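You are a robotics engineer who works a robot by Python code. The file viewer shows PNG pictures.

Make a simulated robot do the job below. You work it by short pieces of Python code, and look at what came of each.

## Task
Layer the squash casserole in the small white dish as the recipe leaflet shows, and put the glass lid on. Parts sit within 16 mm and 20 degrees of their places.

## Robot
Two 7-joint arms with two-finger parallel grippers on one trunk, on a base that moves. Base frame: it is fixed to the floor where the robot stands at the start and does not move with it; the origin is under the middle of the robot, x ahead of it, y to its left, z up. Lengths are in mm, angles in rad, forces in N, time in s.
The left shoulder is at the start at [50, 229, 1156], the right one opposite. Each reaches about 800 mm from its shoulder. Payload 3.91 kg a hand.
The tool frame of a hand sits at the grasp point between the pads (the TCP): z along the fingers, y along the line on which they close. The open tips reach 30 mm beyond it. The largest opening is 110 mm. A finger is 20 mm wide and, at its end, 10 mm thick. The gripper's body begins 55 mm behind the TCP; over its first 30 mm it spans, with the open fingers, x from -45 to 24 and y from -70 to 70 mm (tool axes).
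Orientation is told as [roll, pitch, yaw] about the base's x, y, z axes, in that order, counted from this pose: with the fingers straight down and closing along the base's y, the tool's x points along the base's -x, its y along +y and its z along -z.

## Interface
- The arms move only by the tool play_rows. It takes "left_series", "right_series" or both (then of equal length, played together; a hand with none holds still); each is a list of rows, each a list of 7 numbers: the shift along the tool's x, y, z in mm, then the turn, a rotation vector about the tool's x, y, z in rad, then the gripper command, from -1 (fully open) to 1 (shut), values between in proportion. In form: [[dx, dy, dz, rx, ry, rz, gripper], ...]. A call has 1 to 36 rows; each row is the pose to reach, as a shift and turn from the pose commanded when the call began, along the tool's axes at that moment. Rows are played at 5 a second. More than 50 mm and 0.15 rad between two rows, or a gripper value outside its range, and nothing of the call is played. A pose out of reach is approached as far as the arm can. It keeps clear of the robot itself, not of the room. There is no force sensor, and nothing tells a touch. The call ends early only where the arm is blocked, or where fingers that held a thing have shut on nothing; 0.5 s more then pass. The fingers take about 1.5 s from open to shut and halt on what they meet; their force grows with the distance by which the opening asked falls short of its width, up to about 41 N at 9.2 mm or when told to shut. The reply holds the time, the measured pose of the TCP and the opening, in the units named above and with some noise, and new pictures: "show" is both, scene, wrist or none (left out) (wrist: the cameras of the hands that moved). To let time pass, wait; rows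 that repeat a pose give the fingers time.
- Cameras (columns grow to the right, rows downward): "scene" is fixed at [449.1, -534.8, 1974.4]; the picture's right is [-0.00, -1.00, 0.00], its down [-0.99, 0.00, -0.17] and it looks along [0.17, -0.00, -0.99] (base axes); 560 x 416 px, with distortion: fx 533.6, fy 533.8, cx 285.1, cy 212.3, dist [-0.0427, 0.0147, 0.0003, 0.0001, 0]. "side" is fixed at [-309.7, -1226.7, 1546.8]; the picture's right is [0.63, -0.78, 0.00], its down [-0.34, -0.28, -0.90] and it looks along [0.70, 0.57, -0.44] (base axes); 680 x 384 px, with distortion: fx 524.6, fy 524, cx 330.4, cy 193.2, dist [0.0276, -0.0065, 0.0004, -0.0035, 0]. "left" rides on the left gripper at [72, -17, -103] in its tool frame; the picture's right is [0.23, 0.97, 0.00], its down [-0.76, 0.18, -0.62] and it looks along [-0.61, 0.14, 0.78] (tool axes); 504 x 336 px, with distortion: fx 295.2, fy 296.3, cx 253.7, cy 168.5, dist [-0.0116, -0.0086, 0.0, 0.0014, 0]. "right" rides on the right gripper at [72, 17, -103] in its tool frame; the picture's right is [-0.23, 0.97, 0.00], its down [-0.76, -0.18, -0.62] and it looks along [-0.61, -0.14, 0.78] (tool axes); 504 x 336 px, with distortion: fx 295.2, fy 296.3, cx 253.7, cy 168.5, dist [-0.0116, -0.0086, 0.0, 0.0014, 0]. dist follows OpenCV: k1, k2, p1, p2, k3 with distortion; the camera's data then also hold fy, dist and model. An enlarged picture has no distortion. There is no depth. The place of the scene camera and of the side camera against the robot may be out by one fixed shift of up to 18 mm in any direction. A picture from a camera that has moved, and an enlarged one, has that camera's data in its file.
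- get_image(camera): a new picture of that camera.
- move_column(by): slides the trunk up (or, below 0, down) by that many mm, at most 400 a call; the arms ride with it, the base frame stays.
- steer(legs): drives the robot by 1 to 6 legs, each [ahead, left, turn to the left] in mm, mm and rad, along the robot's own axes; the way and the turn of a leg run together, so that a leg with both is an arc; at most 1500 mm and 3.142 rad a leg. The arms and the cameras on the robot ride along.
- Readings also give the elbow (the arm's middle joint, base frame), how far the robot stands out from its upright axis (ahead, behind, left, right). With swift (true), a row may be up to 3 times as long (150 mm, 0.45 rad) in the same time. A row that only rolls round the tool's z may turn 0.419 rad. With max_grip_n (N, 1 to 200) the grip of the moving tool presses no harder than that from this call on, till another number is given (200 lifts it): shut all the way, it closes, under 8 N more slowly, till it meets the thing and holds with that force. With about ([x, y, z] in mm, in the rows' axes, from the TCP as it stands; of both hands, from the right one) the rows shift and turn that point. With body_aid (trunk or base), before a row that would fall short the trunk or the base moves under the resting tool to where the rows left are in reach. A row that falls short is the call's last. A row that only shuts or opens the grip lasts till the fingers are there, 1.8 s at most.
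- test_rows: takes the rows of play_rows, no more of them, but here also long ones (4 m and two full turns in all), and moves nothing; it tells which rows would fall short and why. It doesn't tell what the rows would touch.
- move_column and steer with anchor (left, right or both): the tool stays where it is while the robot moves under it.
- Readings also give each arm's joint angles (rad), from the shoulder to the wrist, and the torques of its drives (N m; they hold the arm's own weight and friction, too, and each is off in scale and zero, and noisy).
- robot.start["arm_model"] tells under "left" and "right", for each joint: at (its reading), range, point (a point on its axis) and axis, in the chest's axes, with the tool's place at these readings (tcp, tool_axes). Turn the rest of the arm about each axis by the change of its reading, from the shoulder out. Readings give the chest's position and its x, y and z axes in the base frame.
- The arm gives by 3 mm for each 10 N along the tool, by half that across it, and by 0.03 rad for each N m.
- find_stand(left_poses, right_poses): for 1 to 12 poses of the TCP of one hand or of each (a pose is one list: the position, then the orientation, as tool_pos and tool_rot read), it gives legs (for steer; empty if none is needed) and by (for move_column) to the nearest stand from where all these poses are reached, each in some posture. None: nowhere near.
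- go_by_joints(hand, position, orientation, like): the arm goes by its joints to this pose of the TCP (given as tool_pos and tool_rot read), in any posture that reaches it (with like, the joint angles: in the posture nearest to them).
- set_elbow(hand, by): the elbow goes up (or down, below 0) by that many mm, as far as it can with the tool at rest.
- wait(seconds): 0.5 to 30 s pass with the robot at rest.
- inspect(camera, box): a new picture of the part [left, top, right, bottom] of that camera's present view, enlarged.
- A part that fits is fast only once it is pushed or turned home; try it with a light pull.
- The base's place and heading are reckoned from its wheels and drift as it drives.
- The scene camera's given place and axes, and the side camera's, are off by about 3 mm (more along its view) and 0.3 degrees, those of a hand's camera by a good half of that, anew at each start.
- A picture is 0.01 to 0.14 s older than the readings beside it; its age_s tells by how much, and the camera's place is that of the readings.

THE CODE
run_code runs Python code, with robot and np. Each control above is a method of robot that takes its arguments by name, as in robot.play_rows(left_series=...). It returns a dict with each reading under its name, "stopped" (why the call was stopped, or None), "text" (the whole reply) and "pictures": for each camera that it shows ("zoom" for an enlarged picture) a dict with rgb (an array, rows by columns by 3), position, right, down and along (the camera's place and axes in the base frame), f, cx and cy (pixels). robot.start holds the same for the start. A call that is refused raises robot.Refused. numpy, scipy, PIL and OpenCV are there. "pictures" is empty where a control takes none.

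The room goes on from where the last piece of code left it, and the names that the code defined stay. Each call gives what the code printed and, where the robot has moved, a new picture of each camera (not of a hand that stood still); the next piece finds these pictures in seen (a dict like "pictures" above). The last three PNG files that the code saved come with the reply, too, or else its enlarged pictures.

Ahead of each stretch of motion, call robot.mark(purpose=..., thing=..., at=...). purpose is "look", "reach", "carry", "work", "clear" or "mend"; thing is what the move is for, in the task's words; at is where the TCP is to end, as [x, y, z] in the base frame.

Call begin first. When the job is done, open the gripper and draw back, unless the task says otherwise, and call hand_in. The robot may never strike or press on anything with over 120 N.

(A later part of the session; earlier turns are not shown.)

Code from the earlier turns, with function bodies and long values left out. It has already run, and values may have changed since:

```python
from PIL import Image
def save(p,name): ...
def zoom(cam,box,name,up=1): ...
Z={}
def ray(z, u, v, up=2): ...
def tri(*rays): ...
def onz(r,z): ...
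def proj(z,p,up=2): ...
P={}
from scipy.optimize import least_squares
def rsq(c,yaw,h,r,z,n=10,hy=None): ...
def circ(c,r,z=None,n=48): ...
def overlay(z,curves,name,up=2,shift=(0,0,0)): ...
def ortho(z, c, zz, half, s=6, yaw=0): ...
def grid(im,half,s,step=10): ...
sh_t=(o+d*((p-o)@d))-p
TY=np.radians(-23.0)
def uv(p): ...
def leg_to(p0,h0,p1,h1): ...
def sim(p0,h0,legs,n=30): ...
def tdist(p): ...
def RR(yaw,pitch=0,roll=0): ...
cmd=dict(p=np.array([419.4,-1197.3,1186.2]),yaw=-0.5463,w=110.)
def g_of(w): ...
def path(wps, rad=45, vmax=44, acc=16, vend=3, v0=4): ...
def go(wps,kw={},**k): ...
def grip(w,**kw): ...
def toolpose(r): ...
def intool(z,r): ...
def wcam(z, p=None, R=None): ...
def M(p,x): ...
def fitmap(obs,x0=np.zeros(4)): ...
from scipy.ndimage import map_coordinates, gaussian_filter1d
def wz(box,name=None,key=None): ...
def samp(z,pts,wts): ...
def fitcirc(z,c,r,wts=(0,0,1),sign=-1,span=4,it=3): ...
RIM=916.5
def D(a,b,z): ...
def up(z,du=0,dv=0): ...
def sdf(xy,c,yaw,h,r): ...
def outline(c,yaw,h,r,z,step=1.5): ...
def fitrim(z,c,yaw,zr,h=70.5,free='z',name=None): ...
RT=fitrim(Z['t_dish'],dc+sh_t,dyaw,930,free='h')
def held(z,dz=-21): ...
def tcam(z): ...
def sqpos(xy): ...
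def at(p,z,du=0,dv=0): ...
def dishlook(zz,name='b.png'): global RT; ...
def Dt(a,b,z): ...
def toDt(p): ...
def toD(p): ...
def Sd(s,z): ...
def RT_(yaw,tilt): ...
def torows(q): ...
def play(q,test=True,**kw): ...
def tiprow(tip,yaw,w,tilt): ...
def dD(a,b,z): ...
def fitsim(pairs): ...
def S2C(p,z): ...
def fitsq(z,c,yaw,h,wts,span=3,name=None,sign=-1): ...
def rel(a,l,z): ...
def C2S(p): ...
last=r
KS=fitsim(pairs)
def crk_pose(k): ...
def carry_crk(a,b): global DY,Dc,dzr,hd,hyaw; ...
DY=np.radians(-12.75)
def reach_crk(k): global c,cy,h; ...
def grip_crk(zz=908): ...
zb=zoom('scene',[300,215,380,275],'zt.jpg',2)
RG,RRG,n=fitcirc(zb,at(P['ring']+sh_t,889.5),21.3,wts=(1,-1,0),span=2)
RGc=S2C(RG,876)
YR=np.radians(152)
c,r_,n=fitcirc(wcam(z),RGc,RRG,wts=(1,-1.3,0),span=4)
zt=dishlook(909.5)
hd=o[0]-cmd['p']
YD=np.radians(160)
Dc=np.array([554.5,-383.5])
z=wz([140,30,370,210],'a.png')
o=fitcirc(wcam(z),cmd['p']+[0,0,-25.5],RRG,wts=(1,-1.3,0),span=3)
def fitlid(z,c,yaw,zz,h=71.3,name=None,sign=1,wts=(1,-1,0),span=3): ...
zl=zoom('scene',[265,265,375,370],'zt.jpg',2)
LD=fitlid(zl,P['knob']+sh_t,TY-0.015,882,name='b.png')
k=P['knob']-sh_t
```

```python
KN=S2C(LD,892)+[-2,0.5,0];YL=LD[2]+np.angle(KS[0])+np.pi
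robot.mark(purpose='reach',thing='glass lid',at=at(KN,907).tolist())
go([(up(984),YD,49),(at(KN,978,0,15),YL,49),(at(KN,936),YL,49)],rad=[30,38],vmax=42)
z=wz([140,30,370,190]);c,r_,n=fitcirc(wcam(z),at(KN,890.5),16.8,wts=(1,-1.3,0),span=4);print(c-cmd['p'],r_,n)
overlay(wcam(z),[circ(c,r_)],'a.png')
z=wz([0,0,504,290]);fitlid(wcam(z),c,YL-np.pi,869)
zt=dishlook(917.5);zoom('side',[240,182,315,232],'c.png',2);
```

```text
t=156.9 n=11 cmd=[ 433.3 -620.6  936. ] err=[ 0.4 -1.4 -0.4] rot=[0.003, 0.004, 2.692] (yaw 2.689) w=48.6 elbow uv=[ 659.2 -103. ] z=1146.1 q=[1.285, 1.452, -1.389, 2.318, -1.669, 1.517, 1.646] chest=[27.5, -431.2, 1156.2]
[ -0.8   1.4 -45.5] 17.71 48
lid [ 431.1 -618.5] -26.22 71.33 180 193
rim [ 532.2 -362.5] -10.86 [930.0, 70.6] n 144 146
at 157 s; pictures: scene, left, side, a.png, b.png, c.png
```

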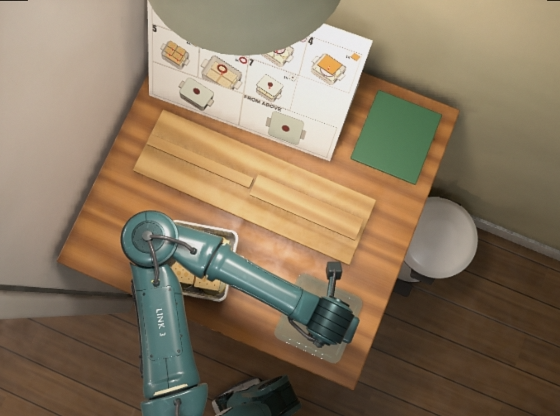

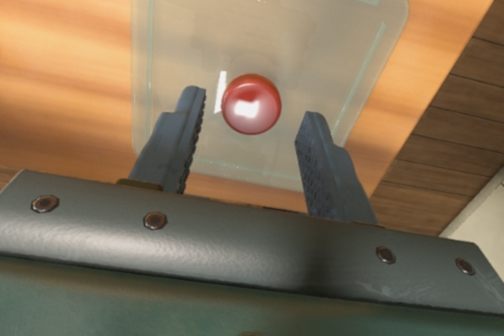

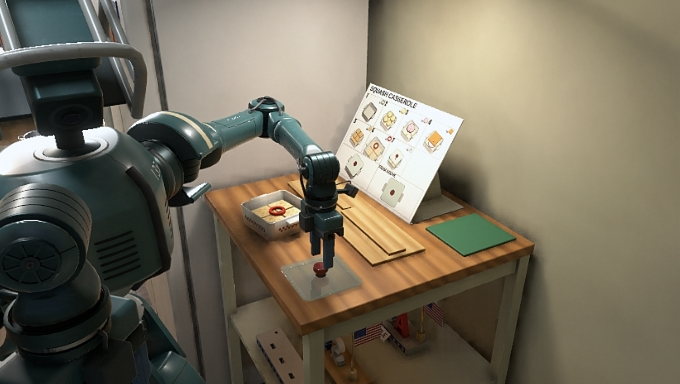

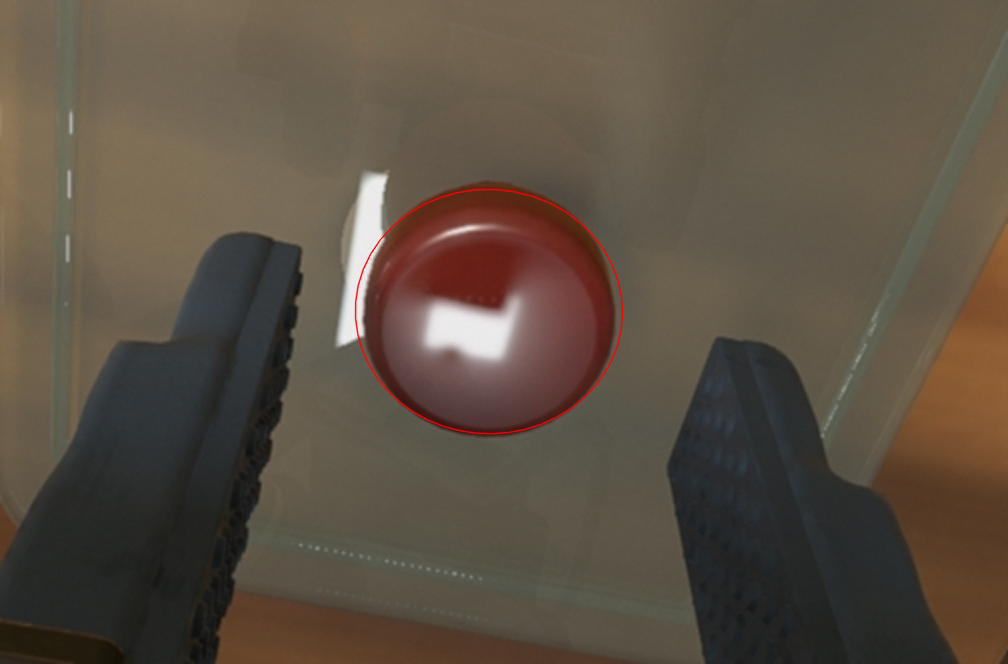

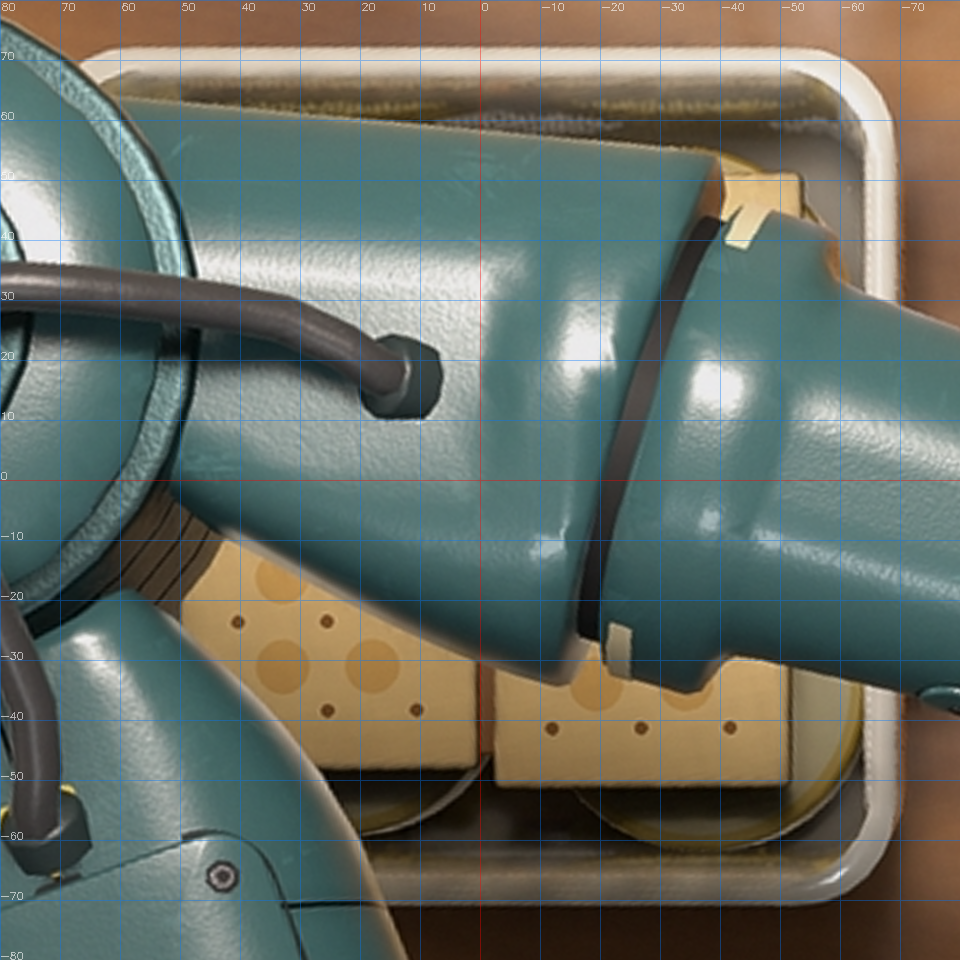

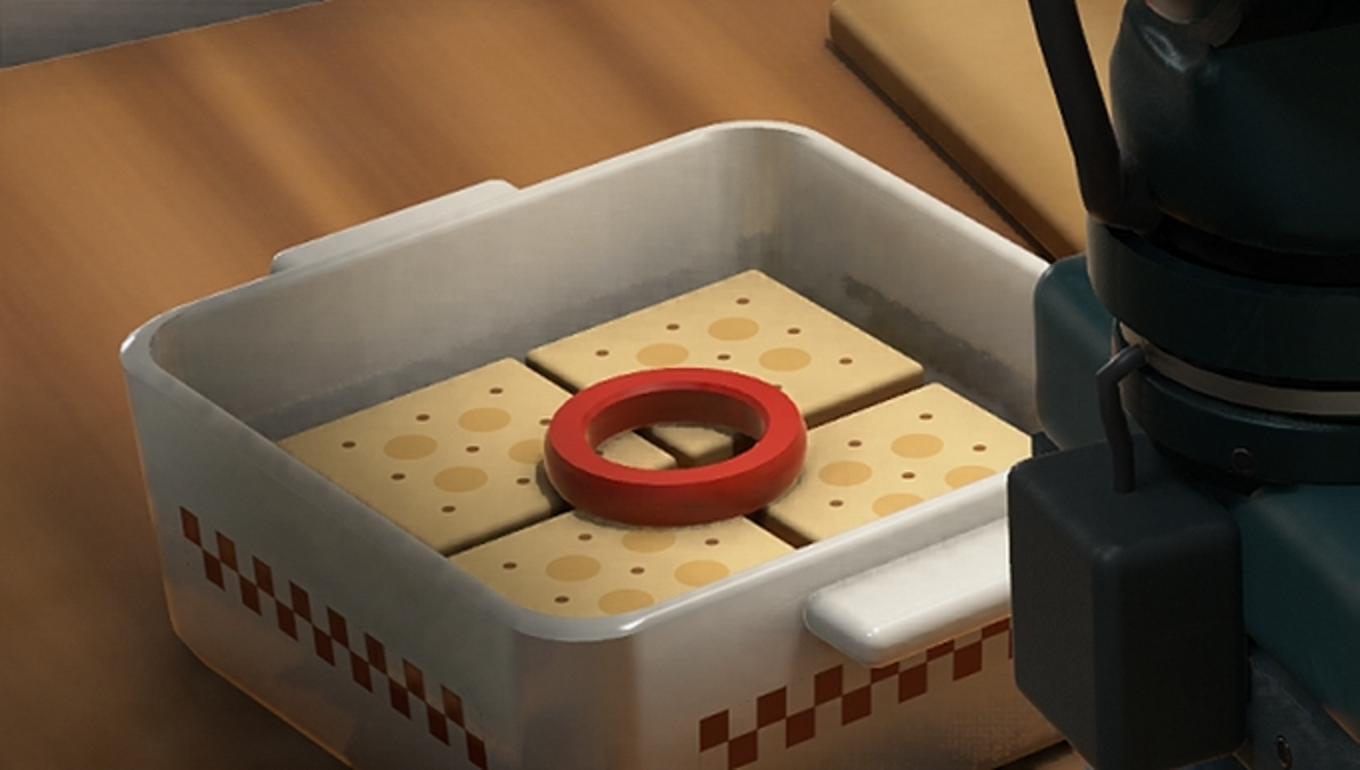

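```python
go([([431.3,-618.7,907],YL,49)])
grip(22,max_grip_n=35);assert 29<last['left_grip_width']<35
z=wz([0,0,504,290]);L0=fitlid(wcam(z),cmd['p'],YL-np.pi,869);print(L0[:2]-cmd['p'][:2])
YD=YL+RT[2]-LD[2]
robot.mark(purpose='carry',thing='glass lid',at=D(0,0,956.5).tolist())
go([(up(1000),YL,22),(D(0,0,1000),YD,22),(D(0,0,971),YD,22)],rad=[42,24],vmax=32,acc=10)
z=wz([0,0,504,290],'a.png','lid')
zt=zoom('scene',[140,210,255,310],'zt.jpg',2);Image.fromarray(grid(ortho(zt,RT,946,85,6,RT[2]),85,6)).save('b.png')
zs=zoom('side',[230,170,325,240],'c.png',2)
```

```text
t=157.9 n=3 cmd=[ 431.3 -618.7  907. ] err=[-0.1 -1.5  0.6] rot=[0.003, 0.004, 2.692] (yaw 2.689) w=48.6 elbow uv=[ 658.1 -103.8] z=1138.2 q=[1.218, 1.443, -1.433, 2.314, -1.751, 1.443, 1.658] chest=[27.4, -431.2, 1156.2]
t=158.9 n=1 cmd=[ 431.3 -618.7  907. ] err=[2.9 0.5 0.9] rot=[0.003, 0.004, 2.692] (yaw 2.689) w=33.1 elbow uv=[ 658.1 -103.8] z=1138.2 q=[1.218, 1.445, -1.431, 2.313, -1.751, 1.442, 1.655] chest=[27.4, -431.2, 1156.2]
lid [ 431.5 -618. ] -26.15 71.05 145 149
[0.2 0.7]
t=162.4 n=15 cmd=[ 554.5 -383.5  971. ] err=[ 1.3 -0.5  0.8] rot=[0.002, 0.0, 2.914] (yaw 2.917) w=33.1 elbow uv=[422.7  38.5] z=1168.7 q=[1.518, 2.389, -1.545, 2.258, -1.545, 1.541, 0.869] chest=[28.4, -431.4, 1157.6]
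at 162 s; pictures: scene, left, side, a.png, b.png, c.png
```

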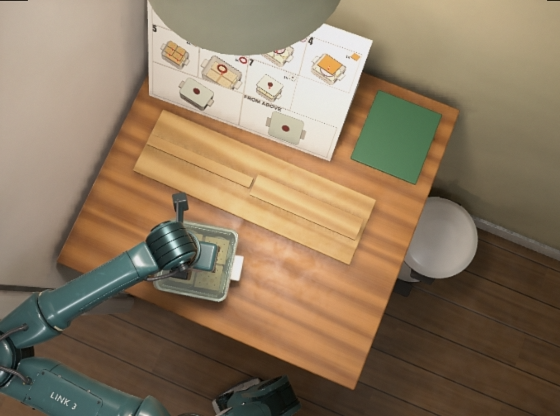

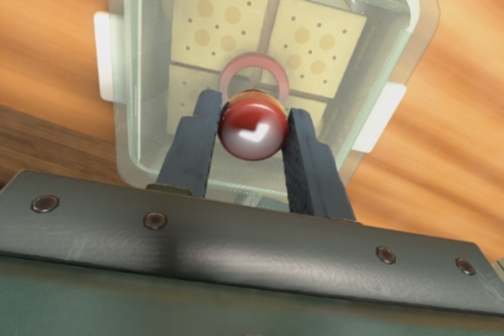

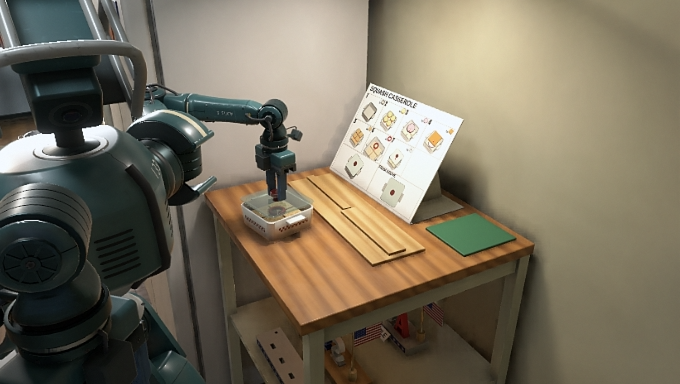

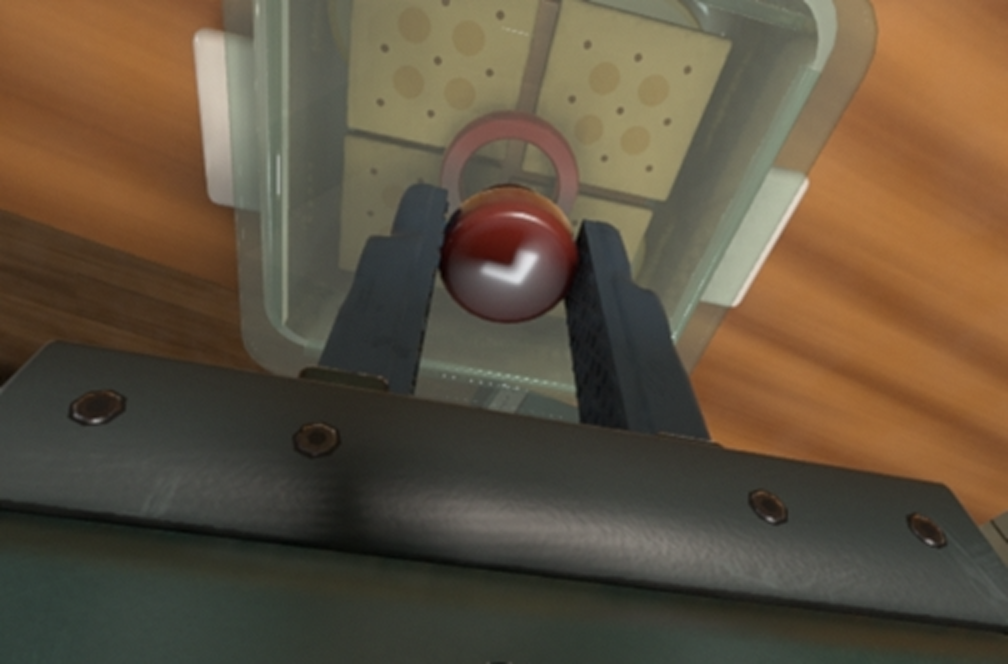

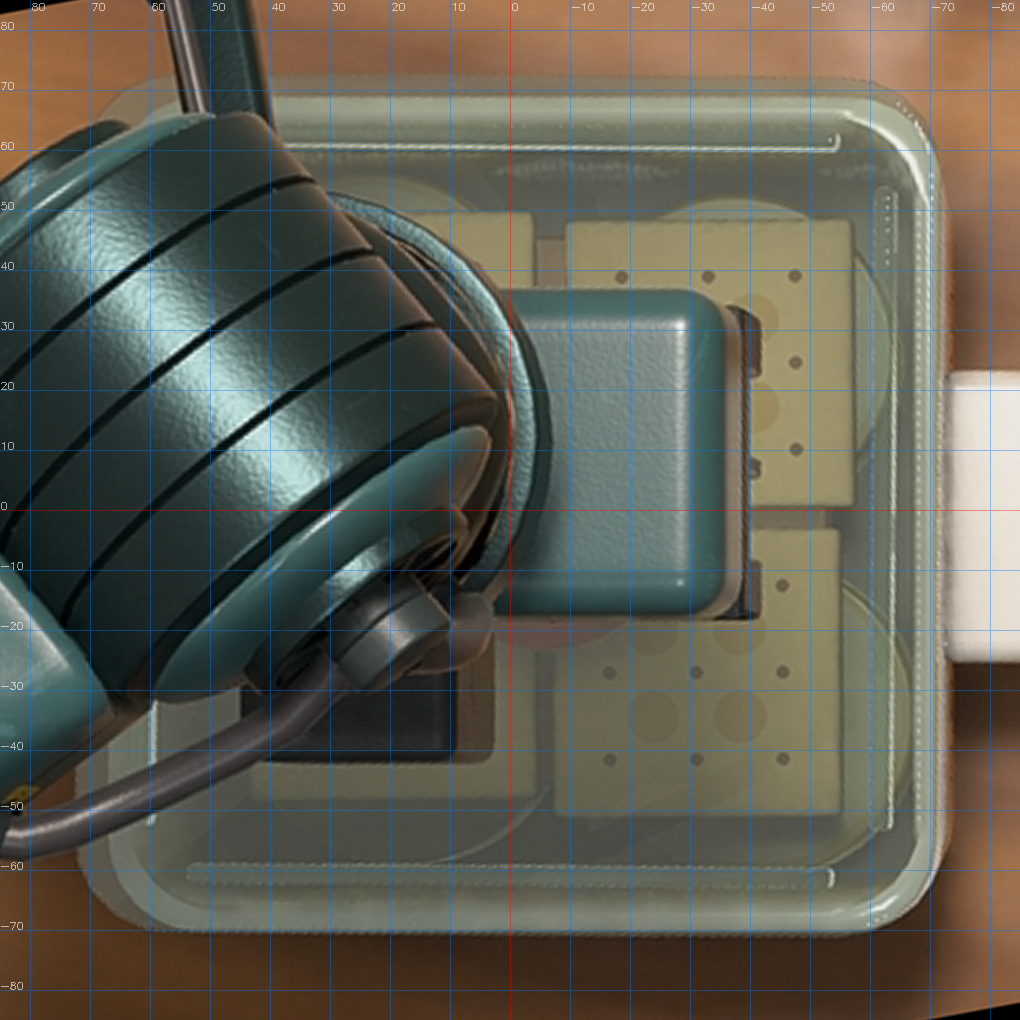

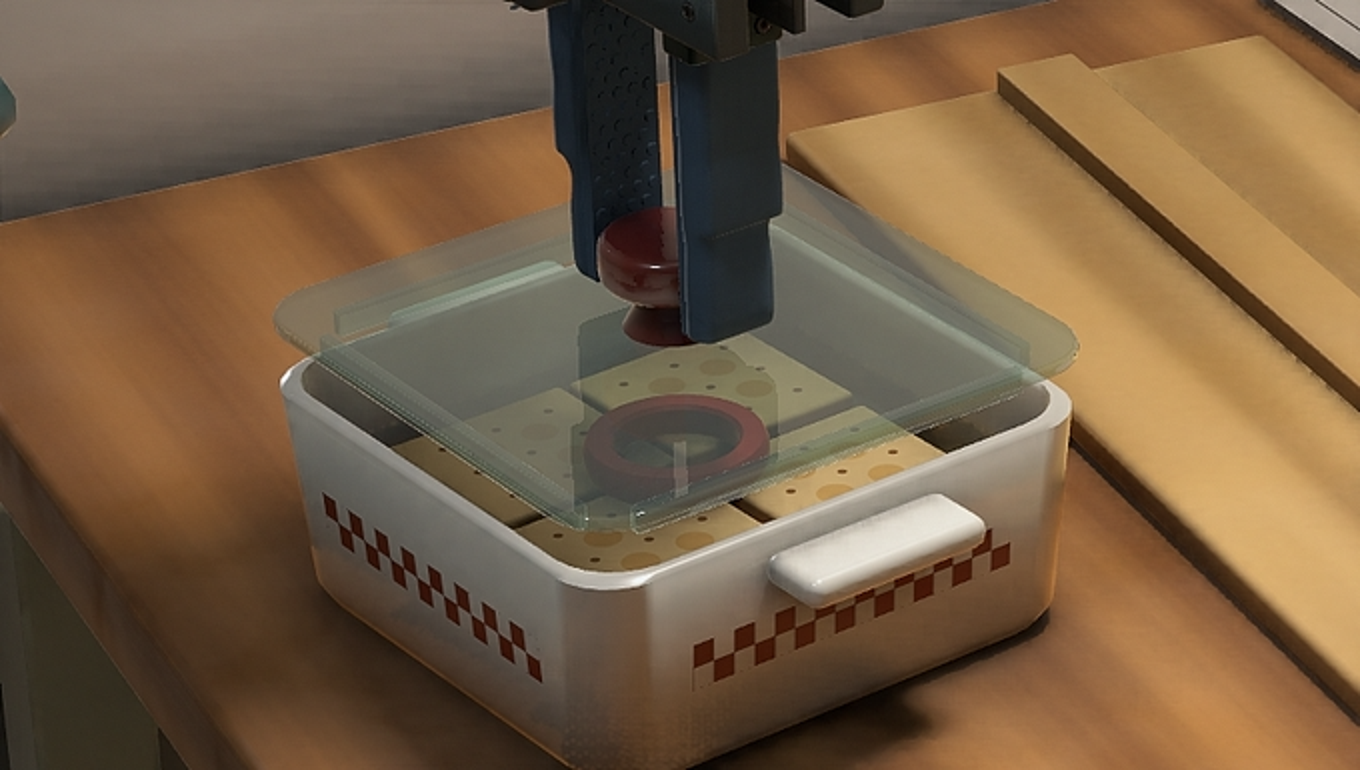

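```python
go([(dD(-0.9,-0.8,967),YD+0.005,22),(dD(-0.9,-0.8,955.3),YD+0.005,22)],rad=2,vmax=6,acc=5)
zt=zoom('scene',[140,210,255,310],'zt.jpg',2);Image.fromarray(grid(ortho(zt,RT,931,85,6,RT[2]),85,6)).save('b.png')
zs=zoom('side',[230,170,325,240],'c.png',2);print(last['left_joint torques'])
z=wz([0,0,504,290]);L1=fitlid(wcam(z),cmd['p'],YD-np.pi,cmd['p'][2]-38);print(L1[:2]-cmd['p'][:2])
```

```text
t=163.3 n=3 cmd=[ 553.4 -384.1  955.3] err=[ 1.5 -0.2  3.6] rot=[0.002, 0.0, 2.921] (yaw 2.922) w=33.1 elbow uv=[420.1  44.4] z=1172.0 q=[1.513, 2.386, -1.592, 2.264, -1.576, 1.497, 0.885] chest=[27.4, -431.7, 1158.5]
[-4.11, 0.04, 3.58, 0.38, -0.04, -0.19, 0.01]
lid [ 555.4 -384. ] -12.81 71.05 154 175
[2.  0.1]
at 163 s; pictures: scene, left, side, b.png, c.png
```

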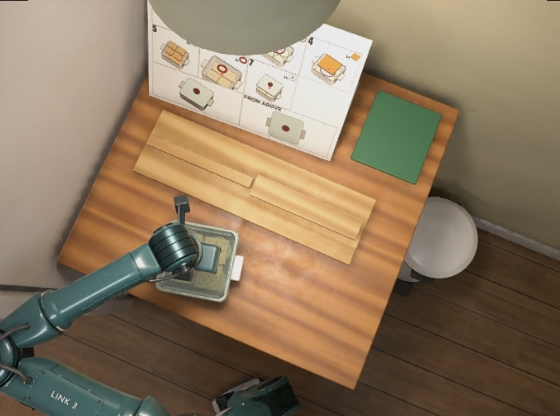

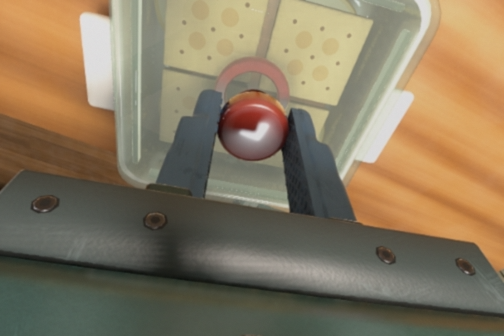

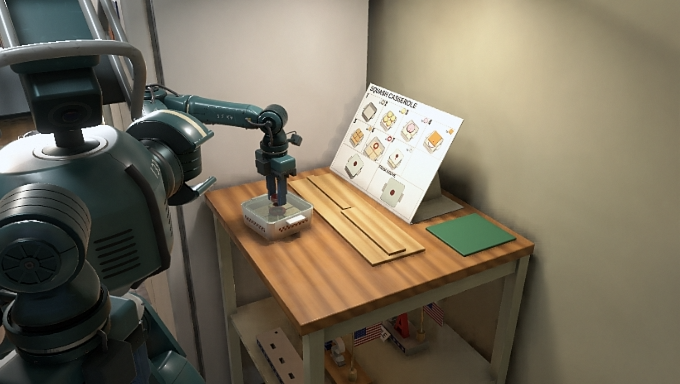

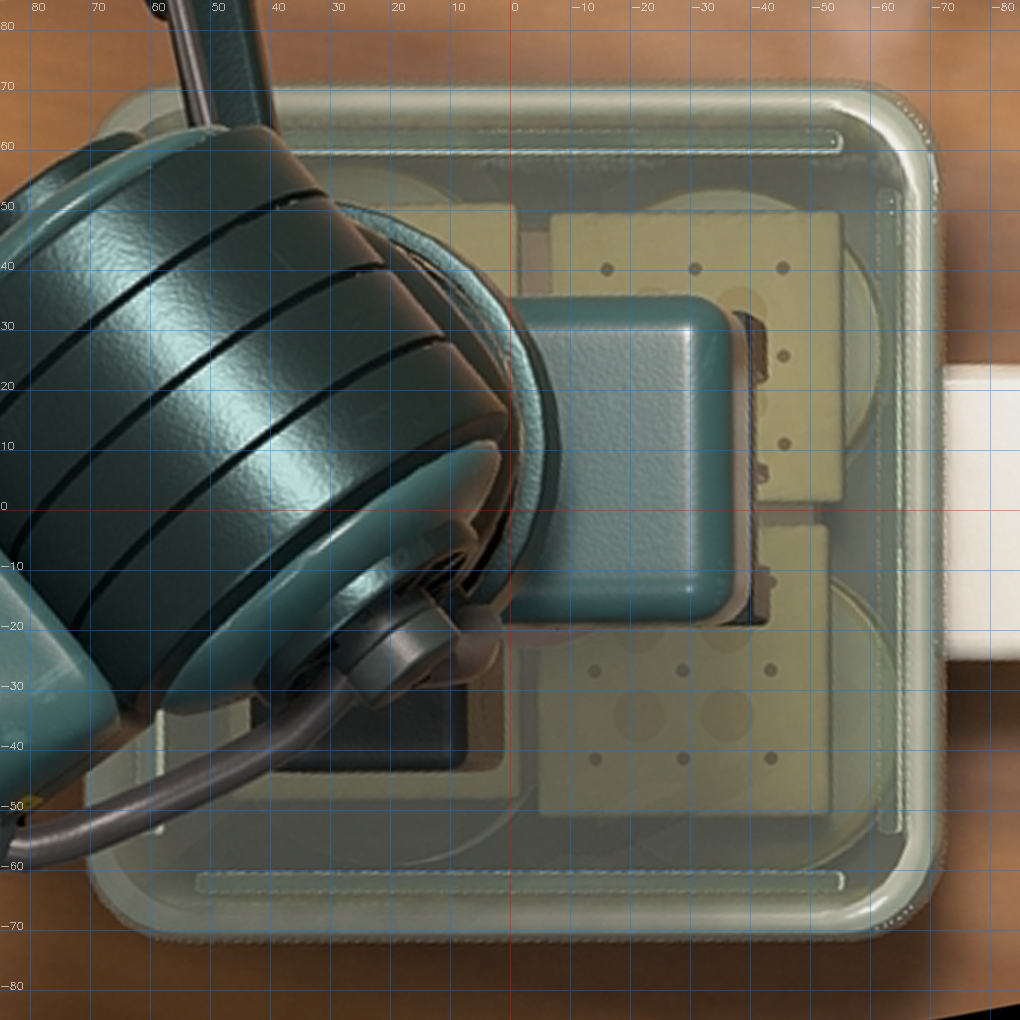

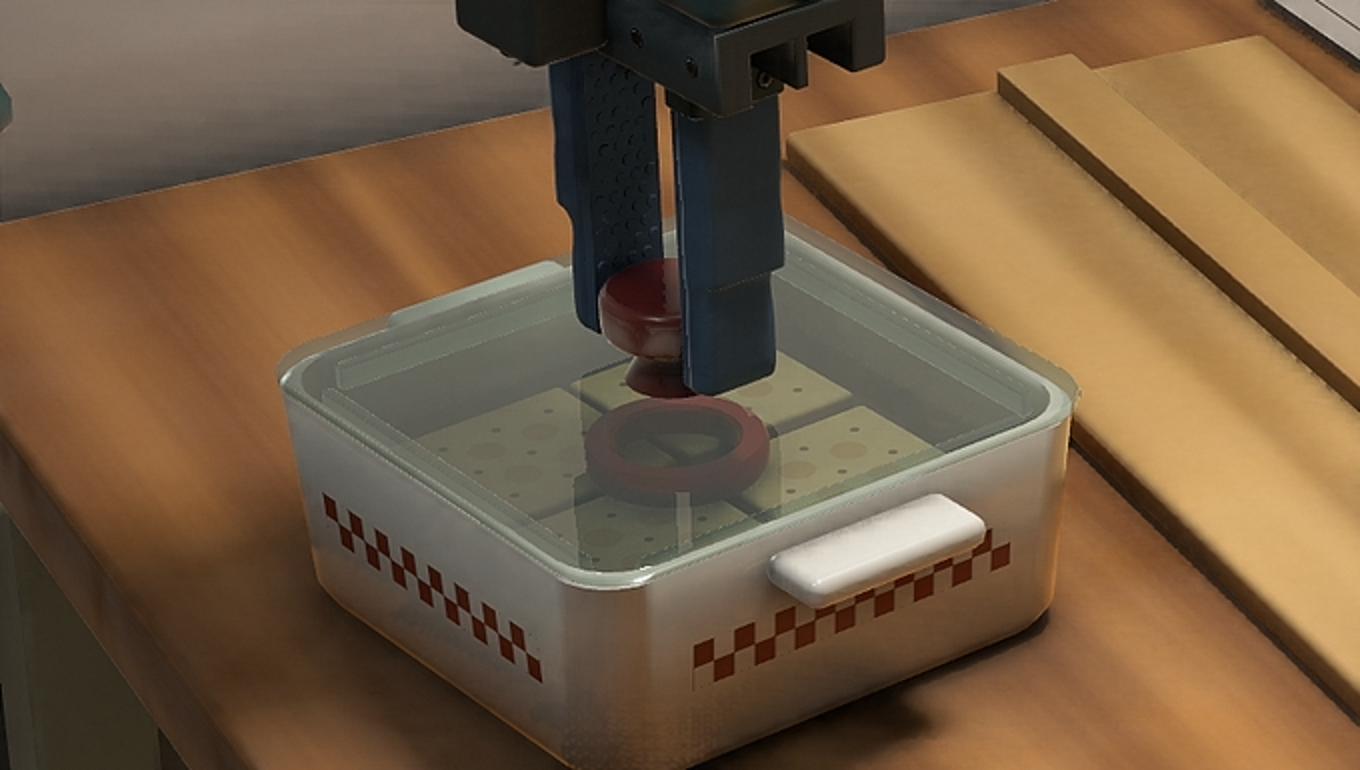

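```python
robot.mark(purpose='clear',thing='glass lid',at=up(1100,70,35).tolist())
grip(56)
go([(up(1020),cmd['yaw'],75),(up(1100,70,35),cmd['yaw'],110)],rad=35)
zt=zoom('scene',[140,210,255,310],'zt.jpg',2);Image.fromarray(grid(ortho(zt,RT,931,85,6,RT[2]),85,6)).save('b.png')
L=fitlid(zt,RT,RT[2],932);print('lid offset',toDt(L),np.degrees(L[2]-RT[2]))
zs=zoom('side',[232,178,322,244],'c.png',2)
zoom('side',[190,70,550,340],'a.png',2);
```

```text
t=164.1 n=1 cmd=[ 553.4 -384.1  955.3] err=[ 1.5 -1.   1.6] rot=[0.002, 0.0, 2.921] (yaw 2.922) w=55.9 elbow uv=[420.1  44.4] z=1172.0 q=[1.513, 2.386, -1.6, 2.264, -1.583, 1.489, 0.887] chest=[27.8, -431.7, 1158.3]
t=165.8 n=7 cmd=[ 631.6 -379.2 1100. ] err=[-0.4  0.3 -0.6] rot=[0.005, -0.002, 2.92] (yaw 2.922) w=107.7 elbow uv=[463.2  27.9] z=1226.8 q=[1.236, 2.258, -1.031, 1.861, -1.279, 1.766, 0.696] chest=[27.9, -431.0, 1155.1]
lid [ 531.9 -363.2] -10.7 71.34 320 341
lid offset [-0.1 -0.8] 0.1629515047339316
at 166 s; pictures: scene, left, side, b.png, c.png, a.png
```

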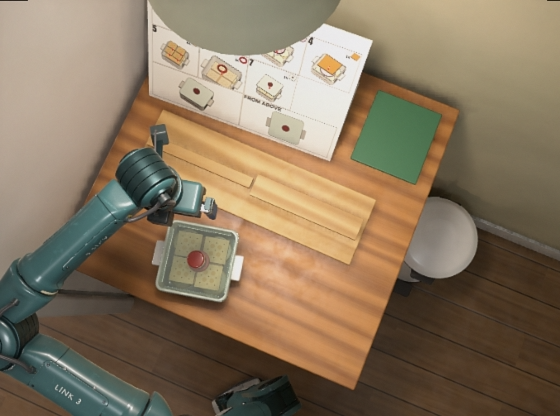

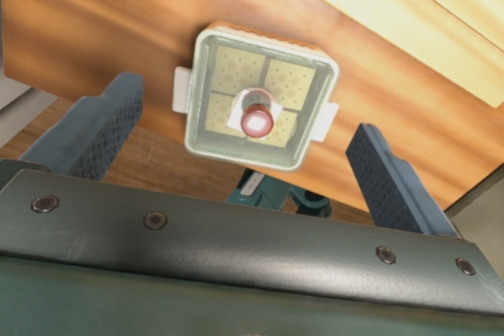

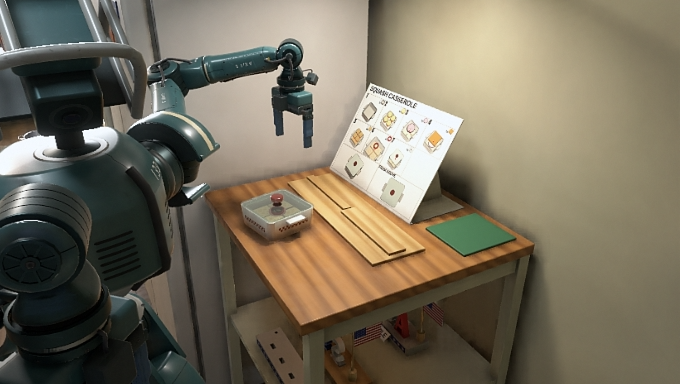

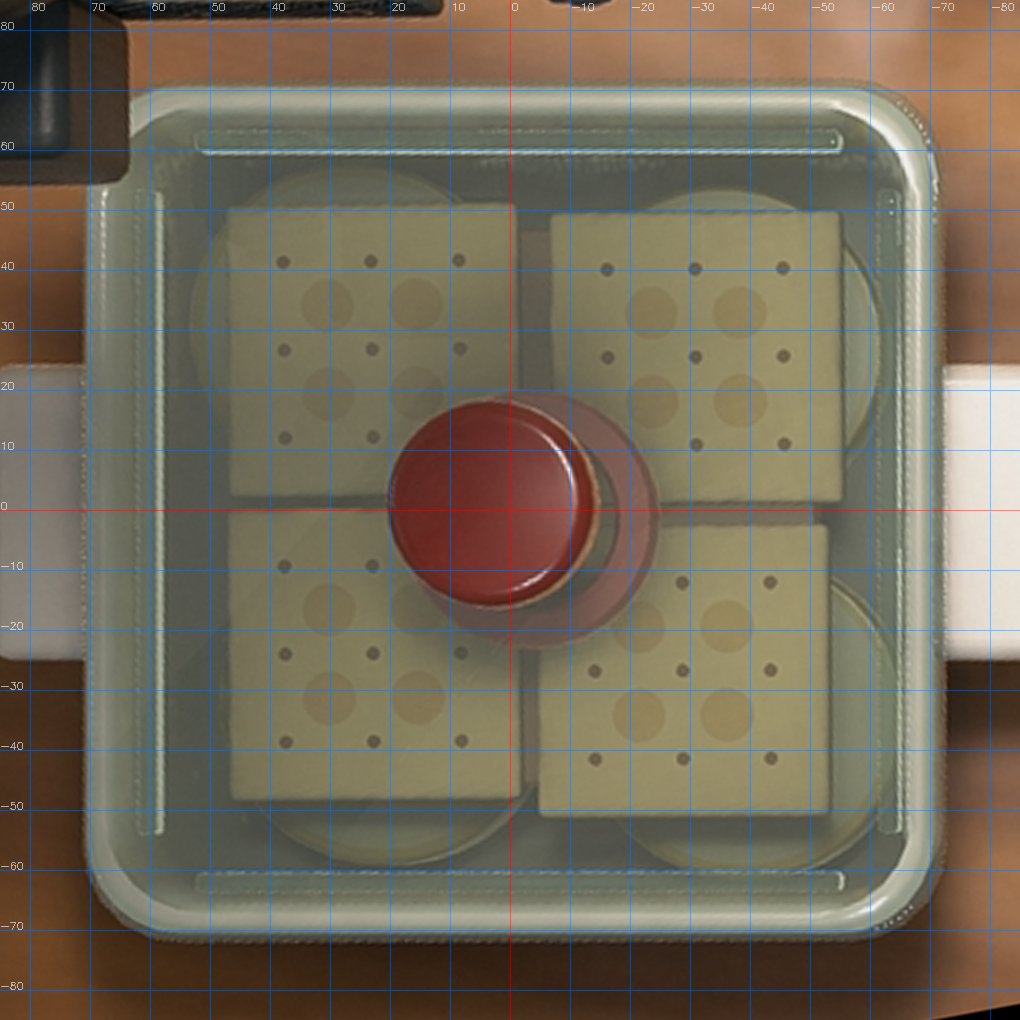

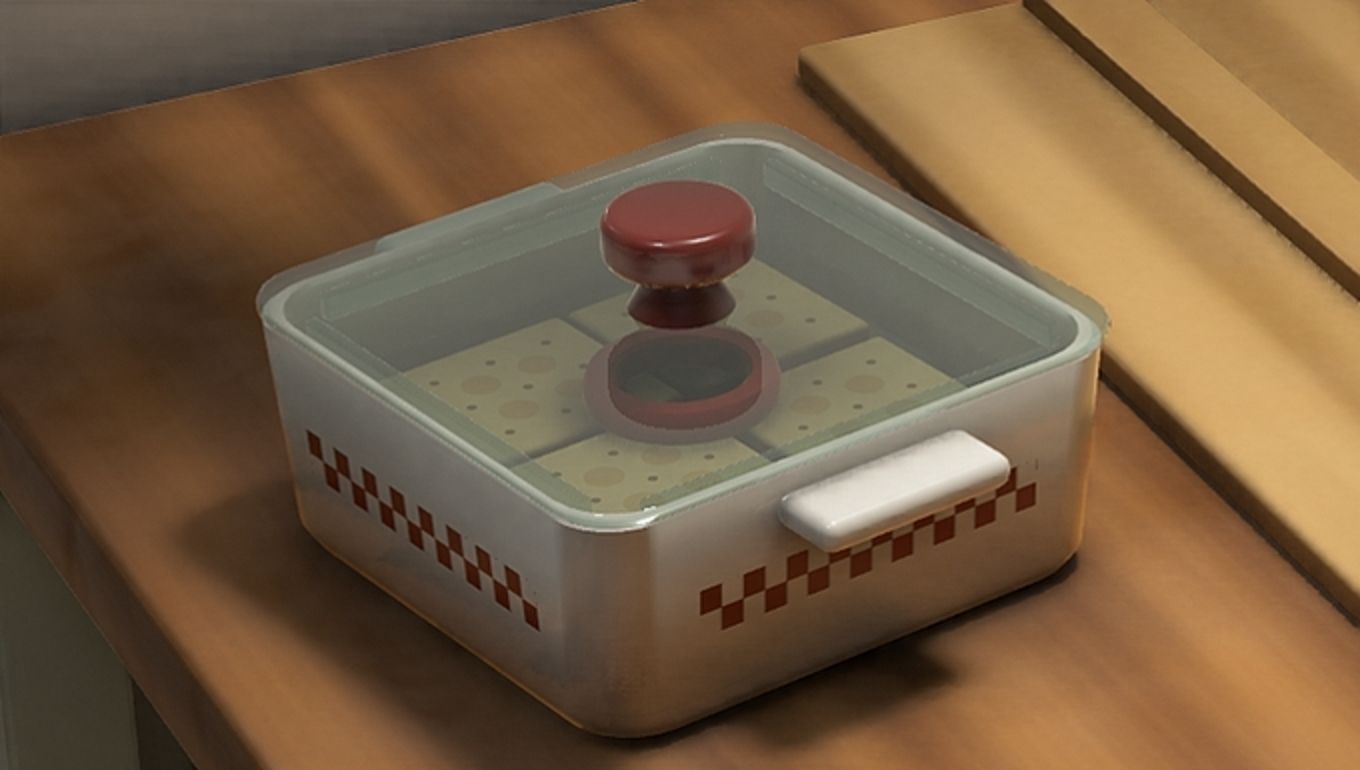

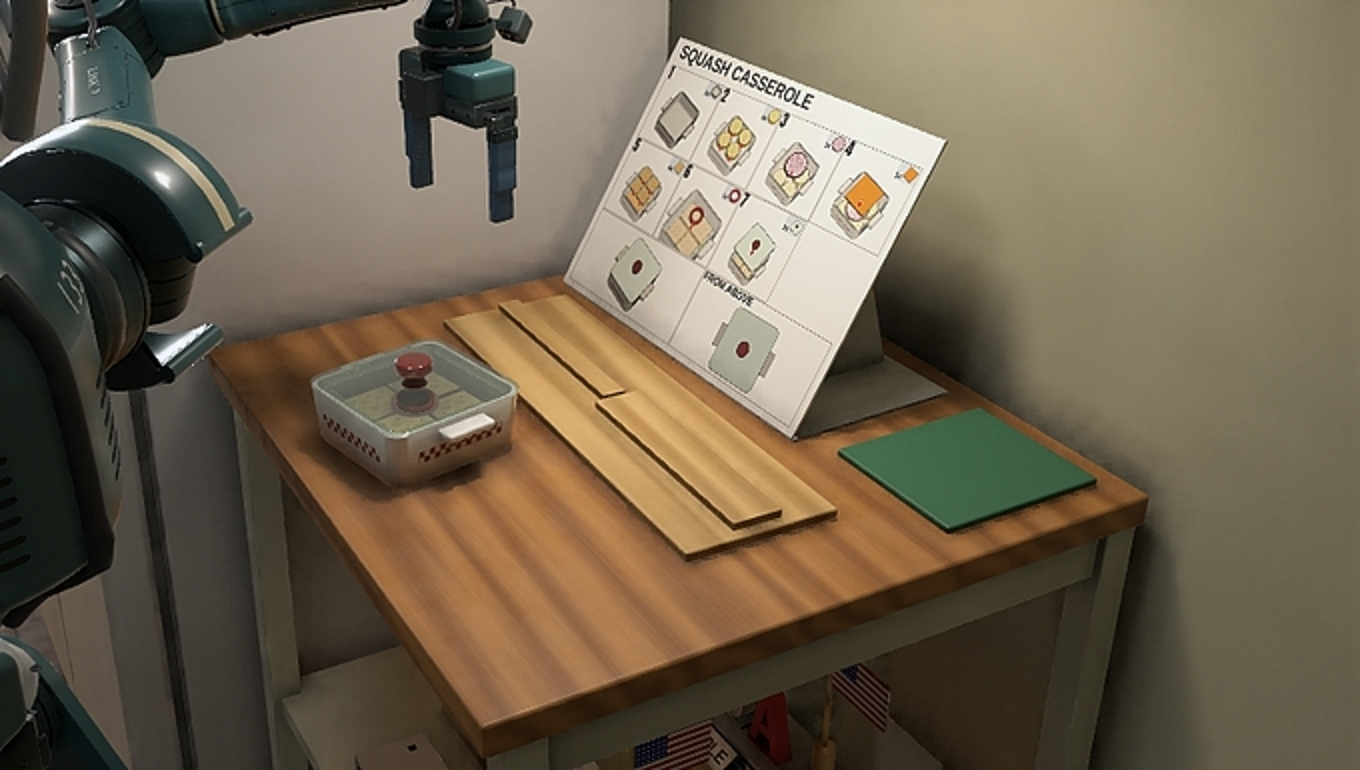

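Request:
hand_in()

```text
Handed in.
```

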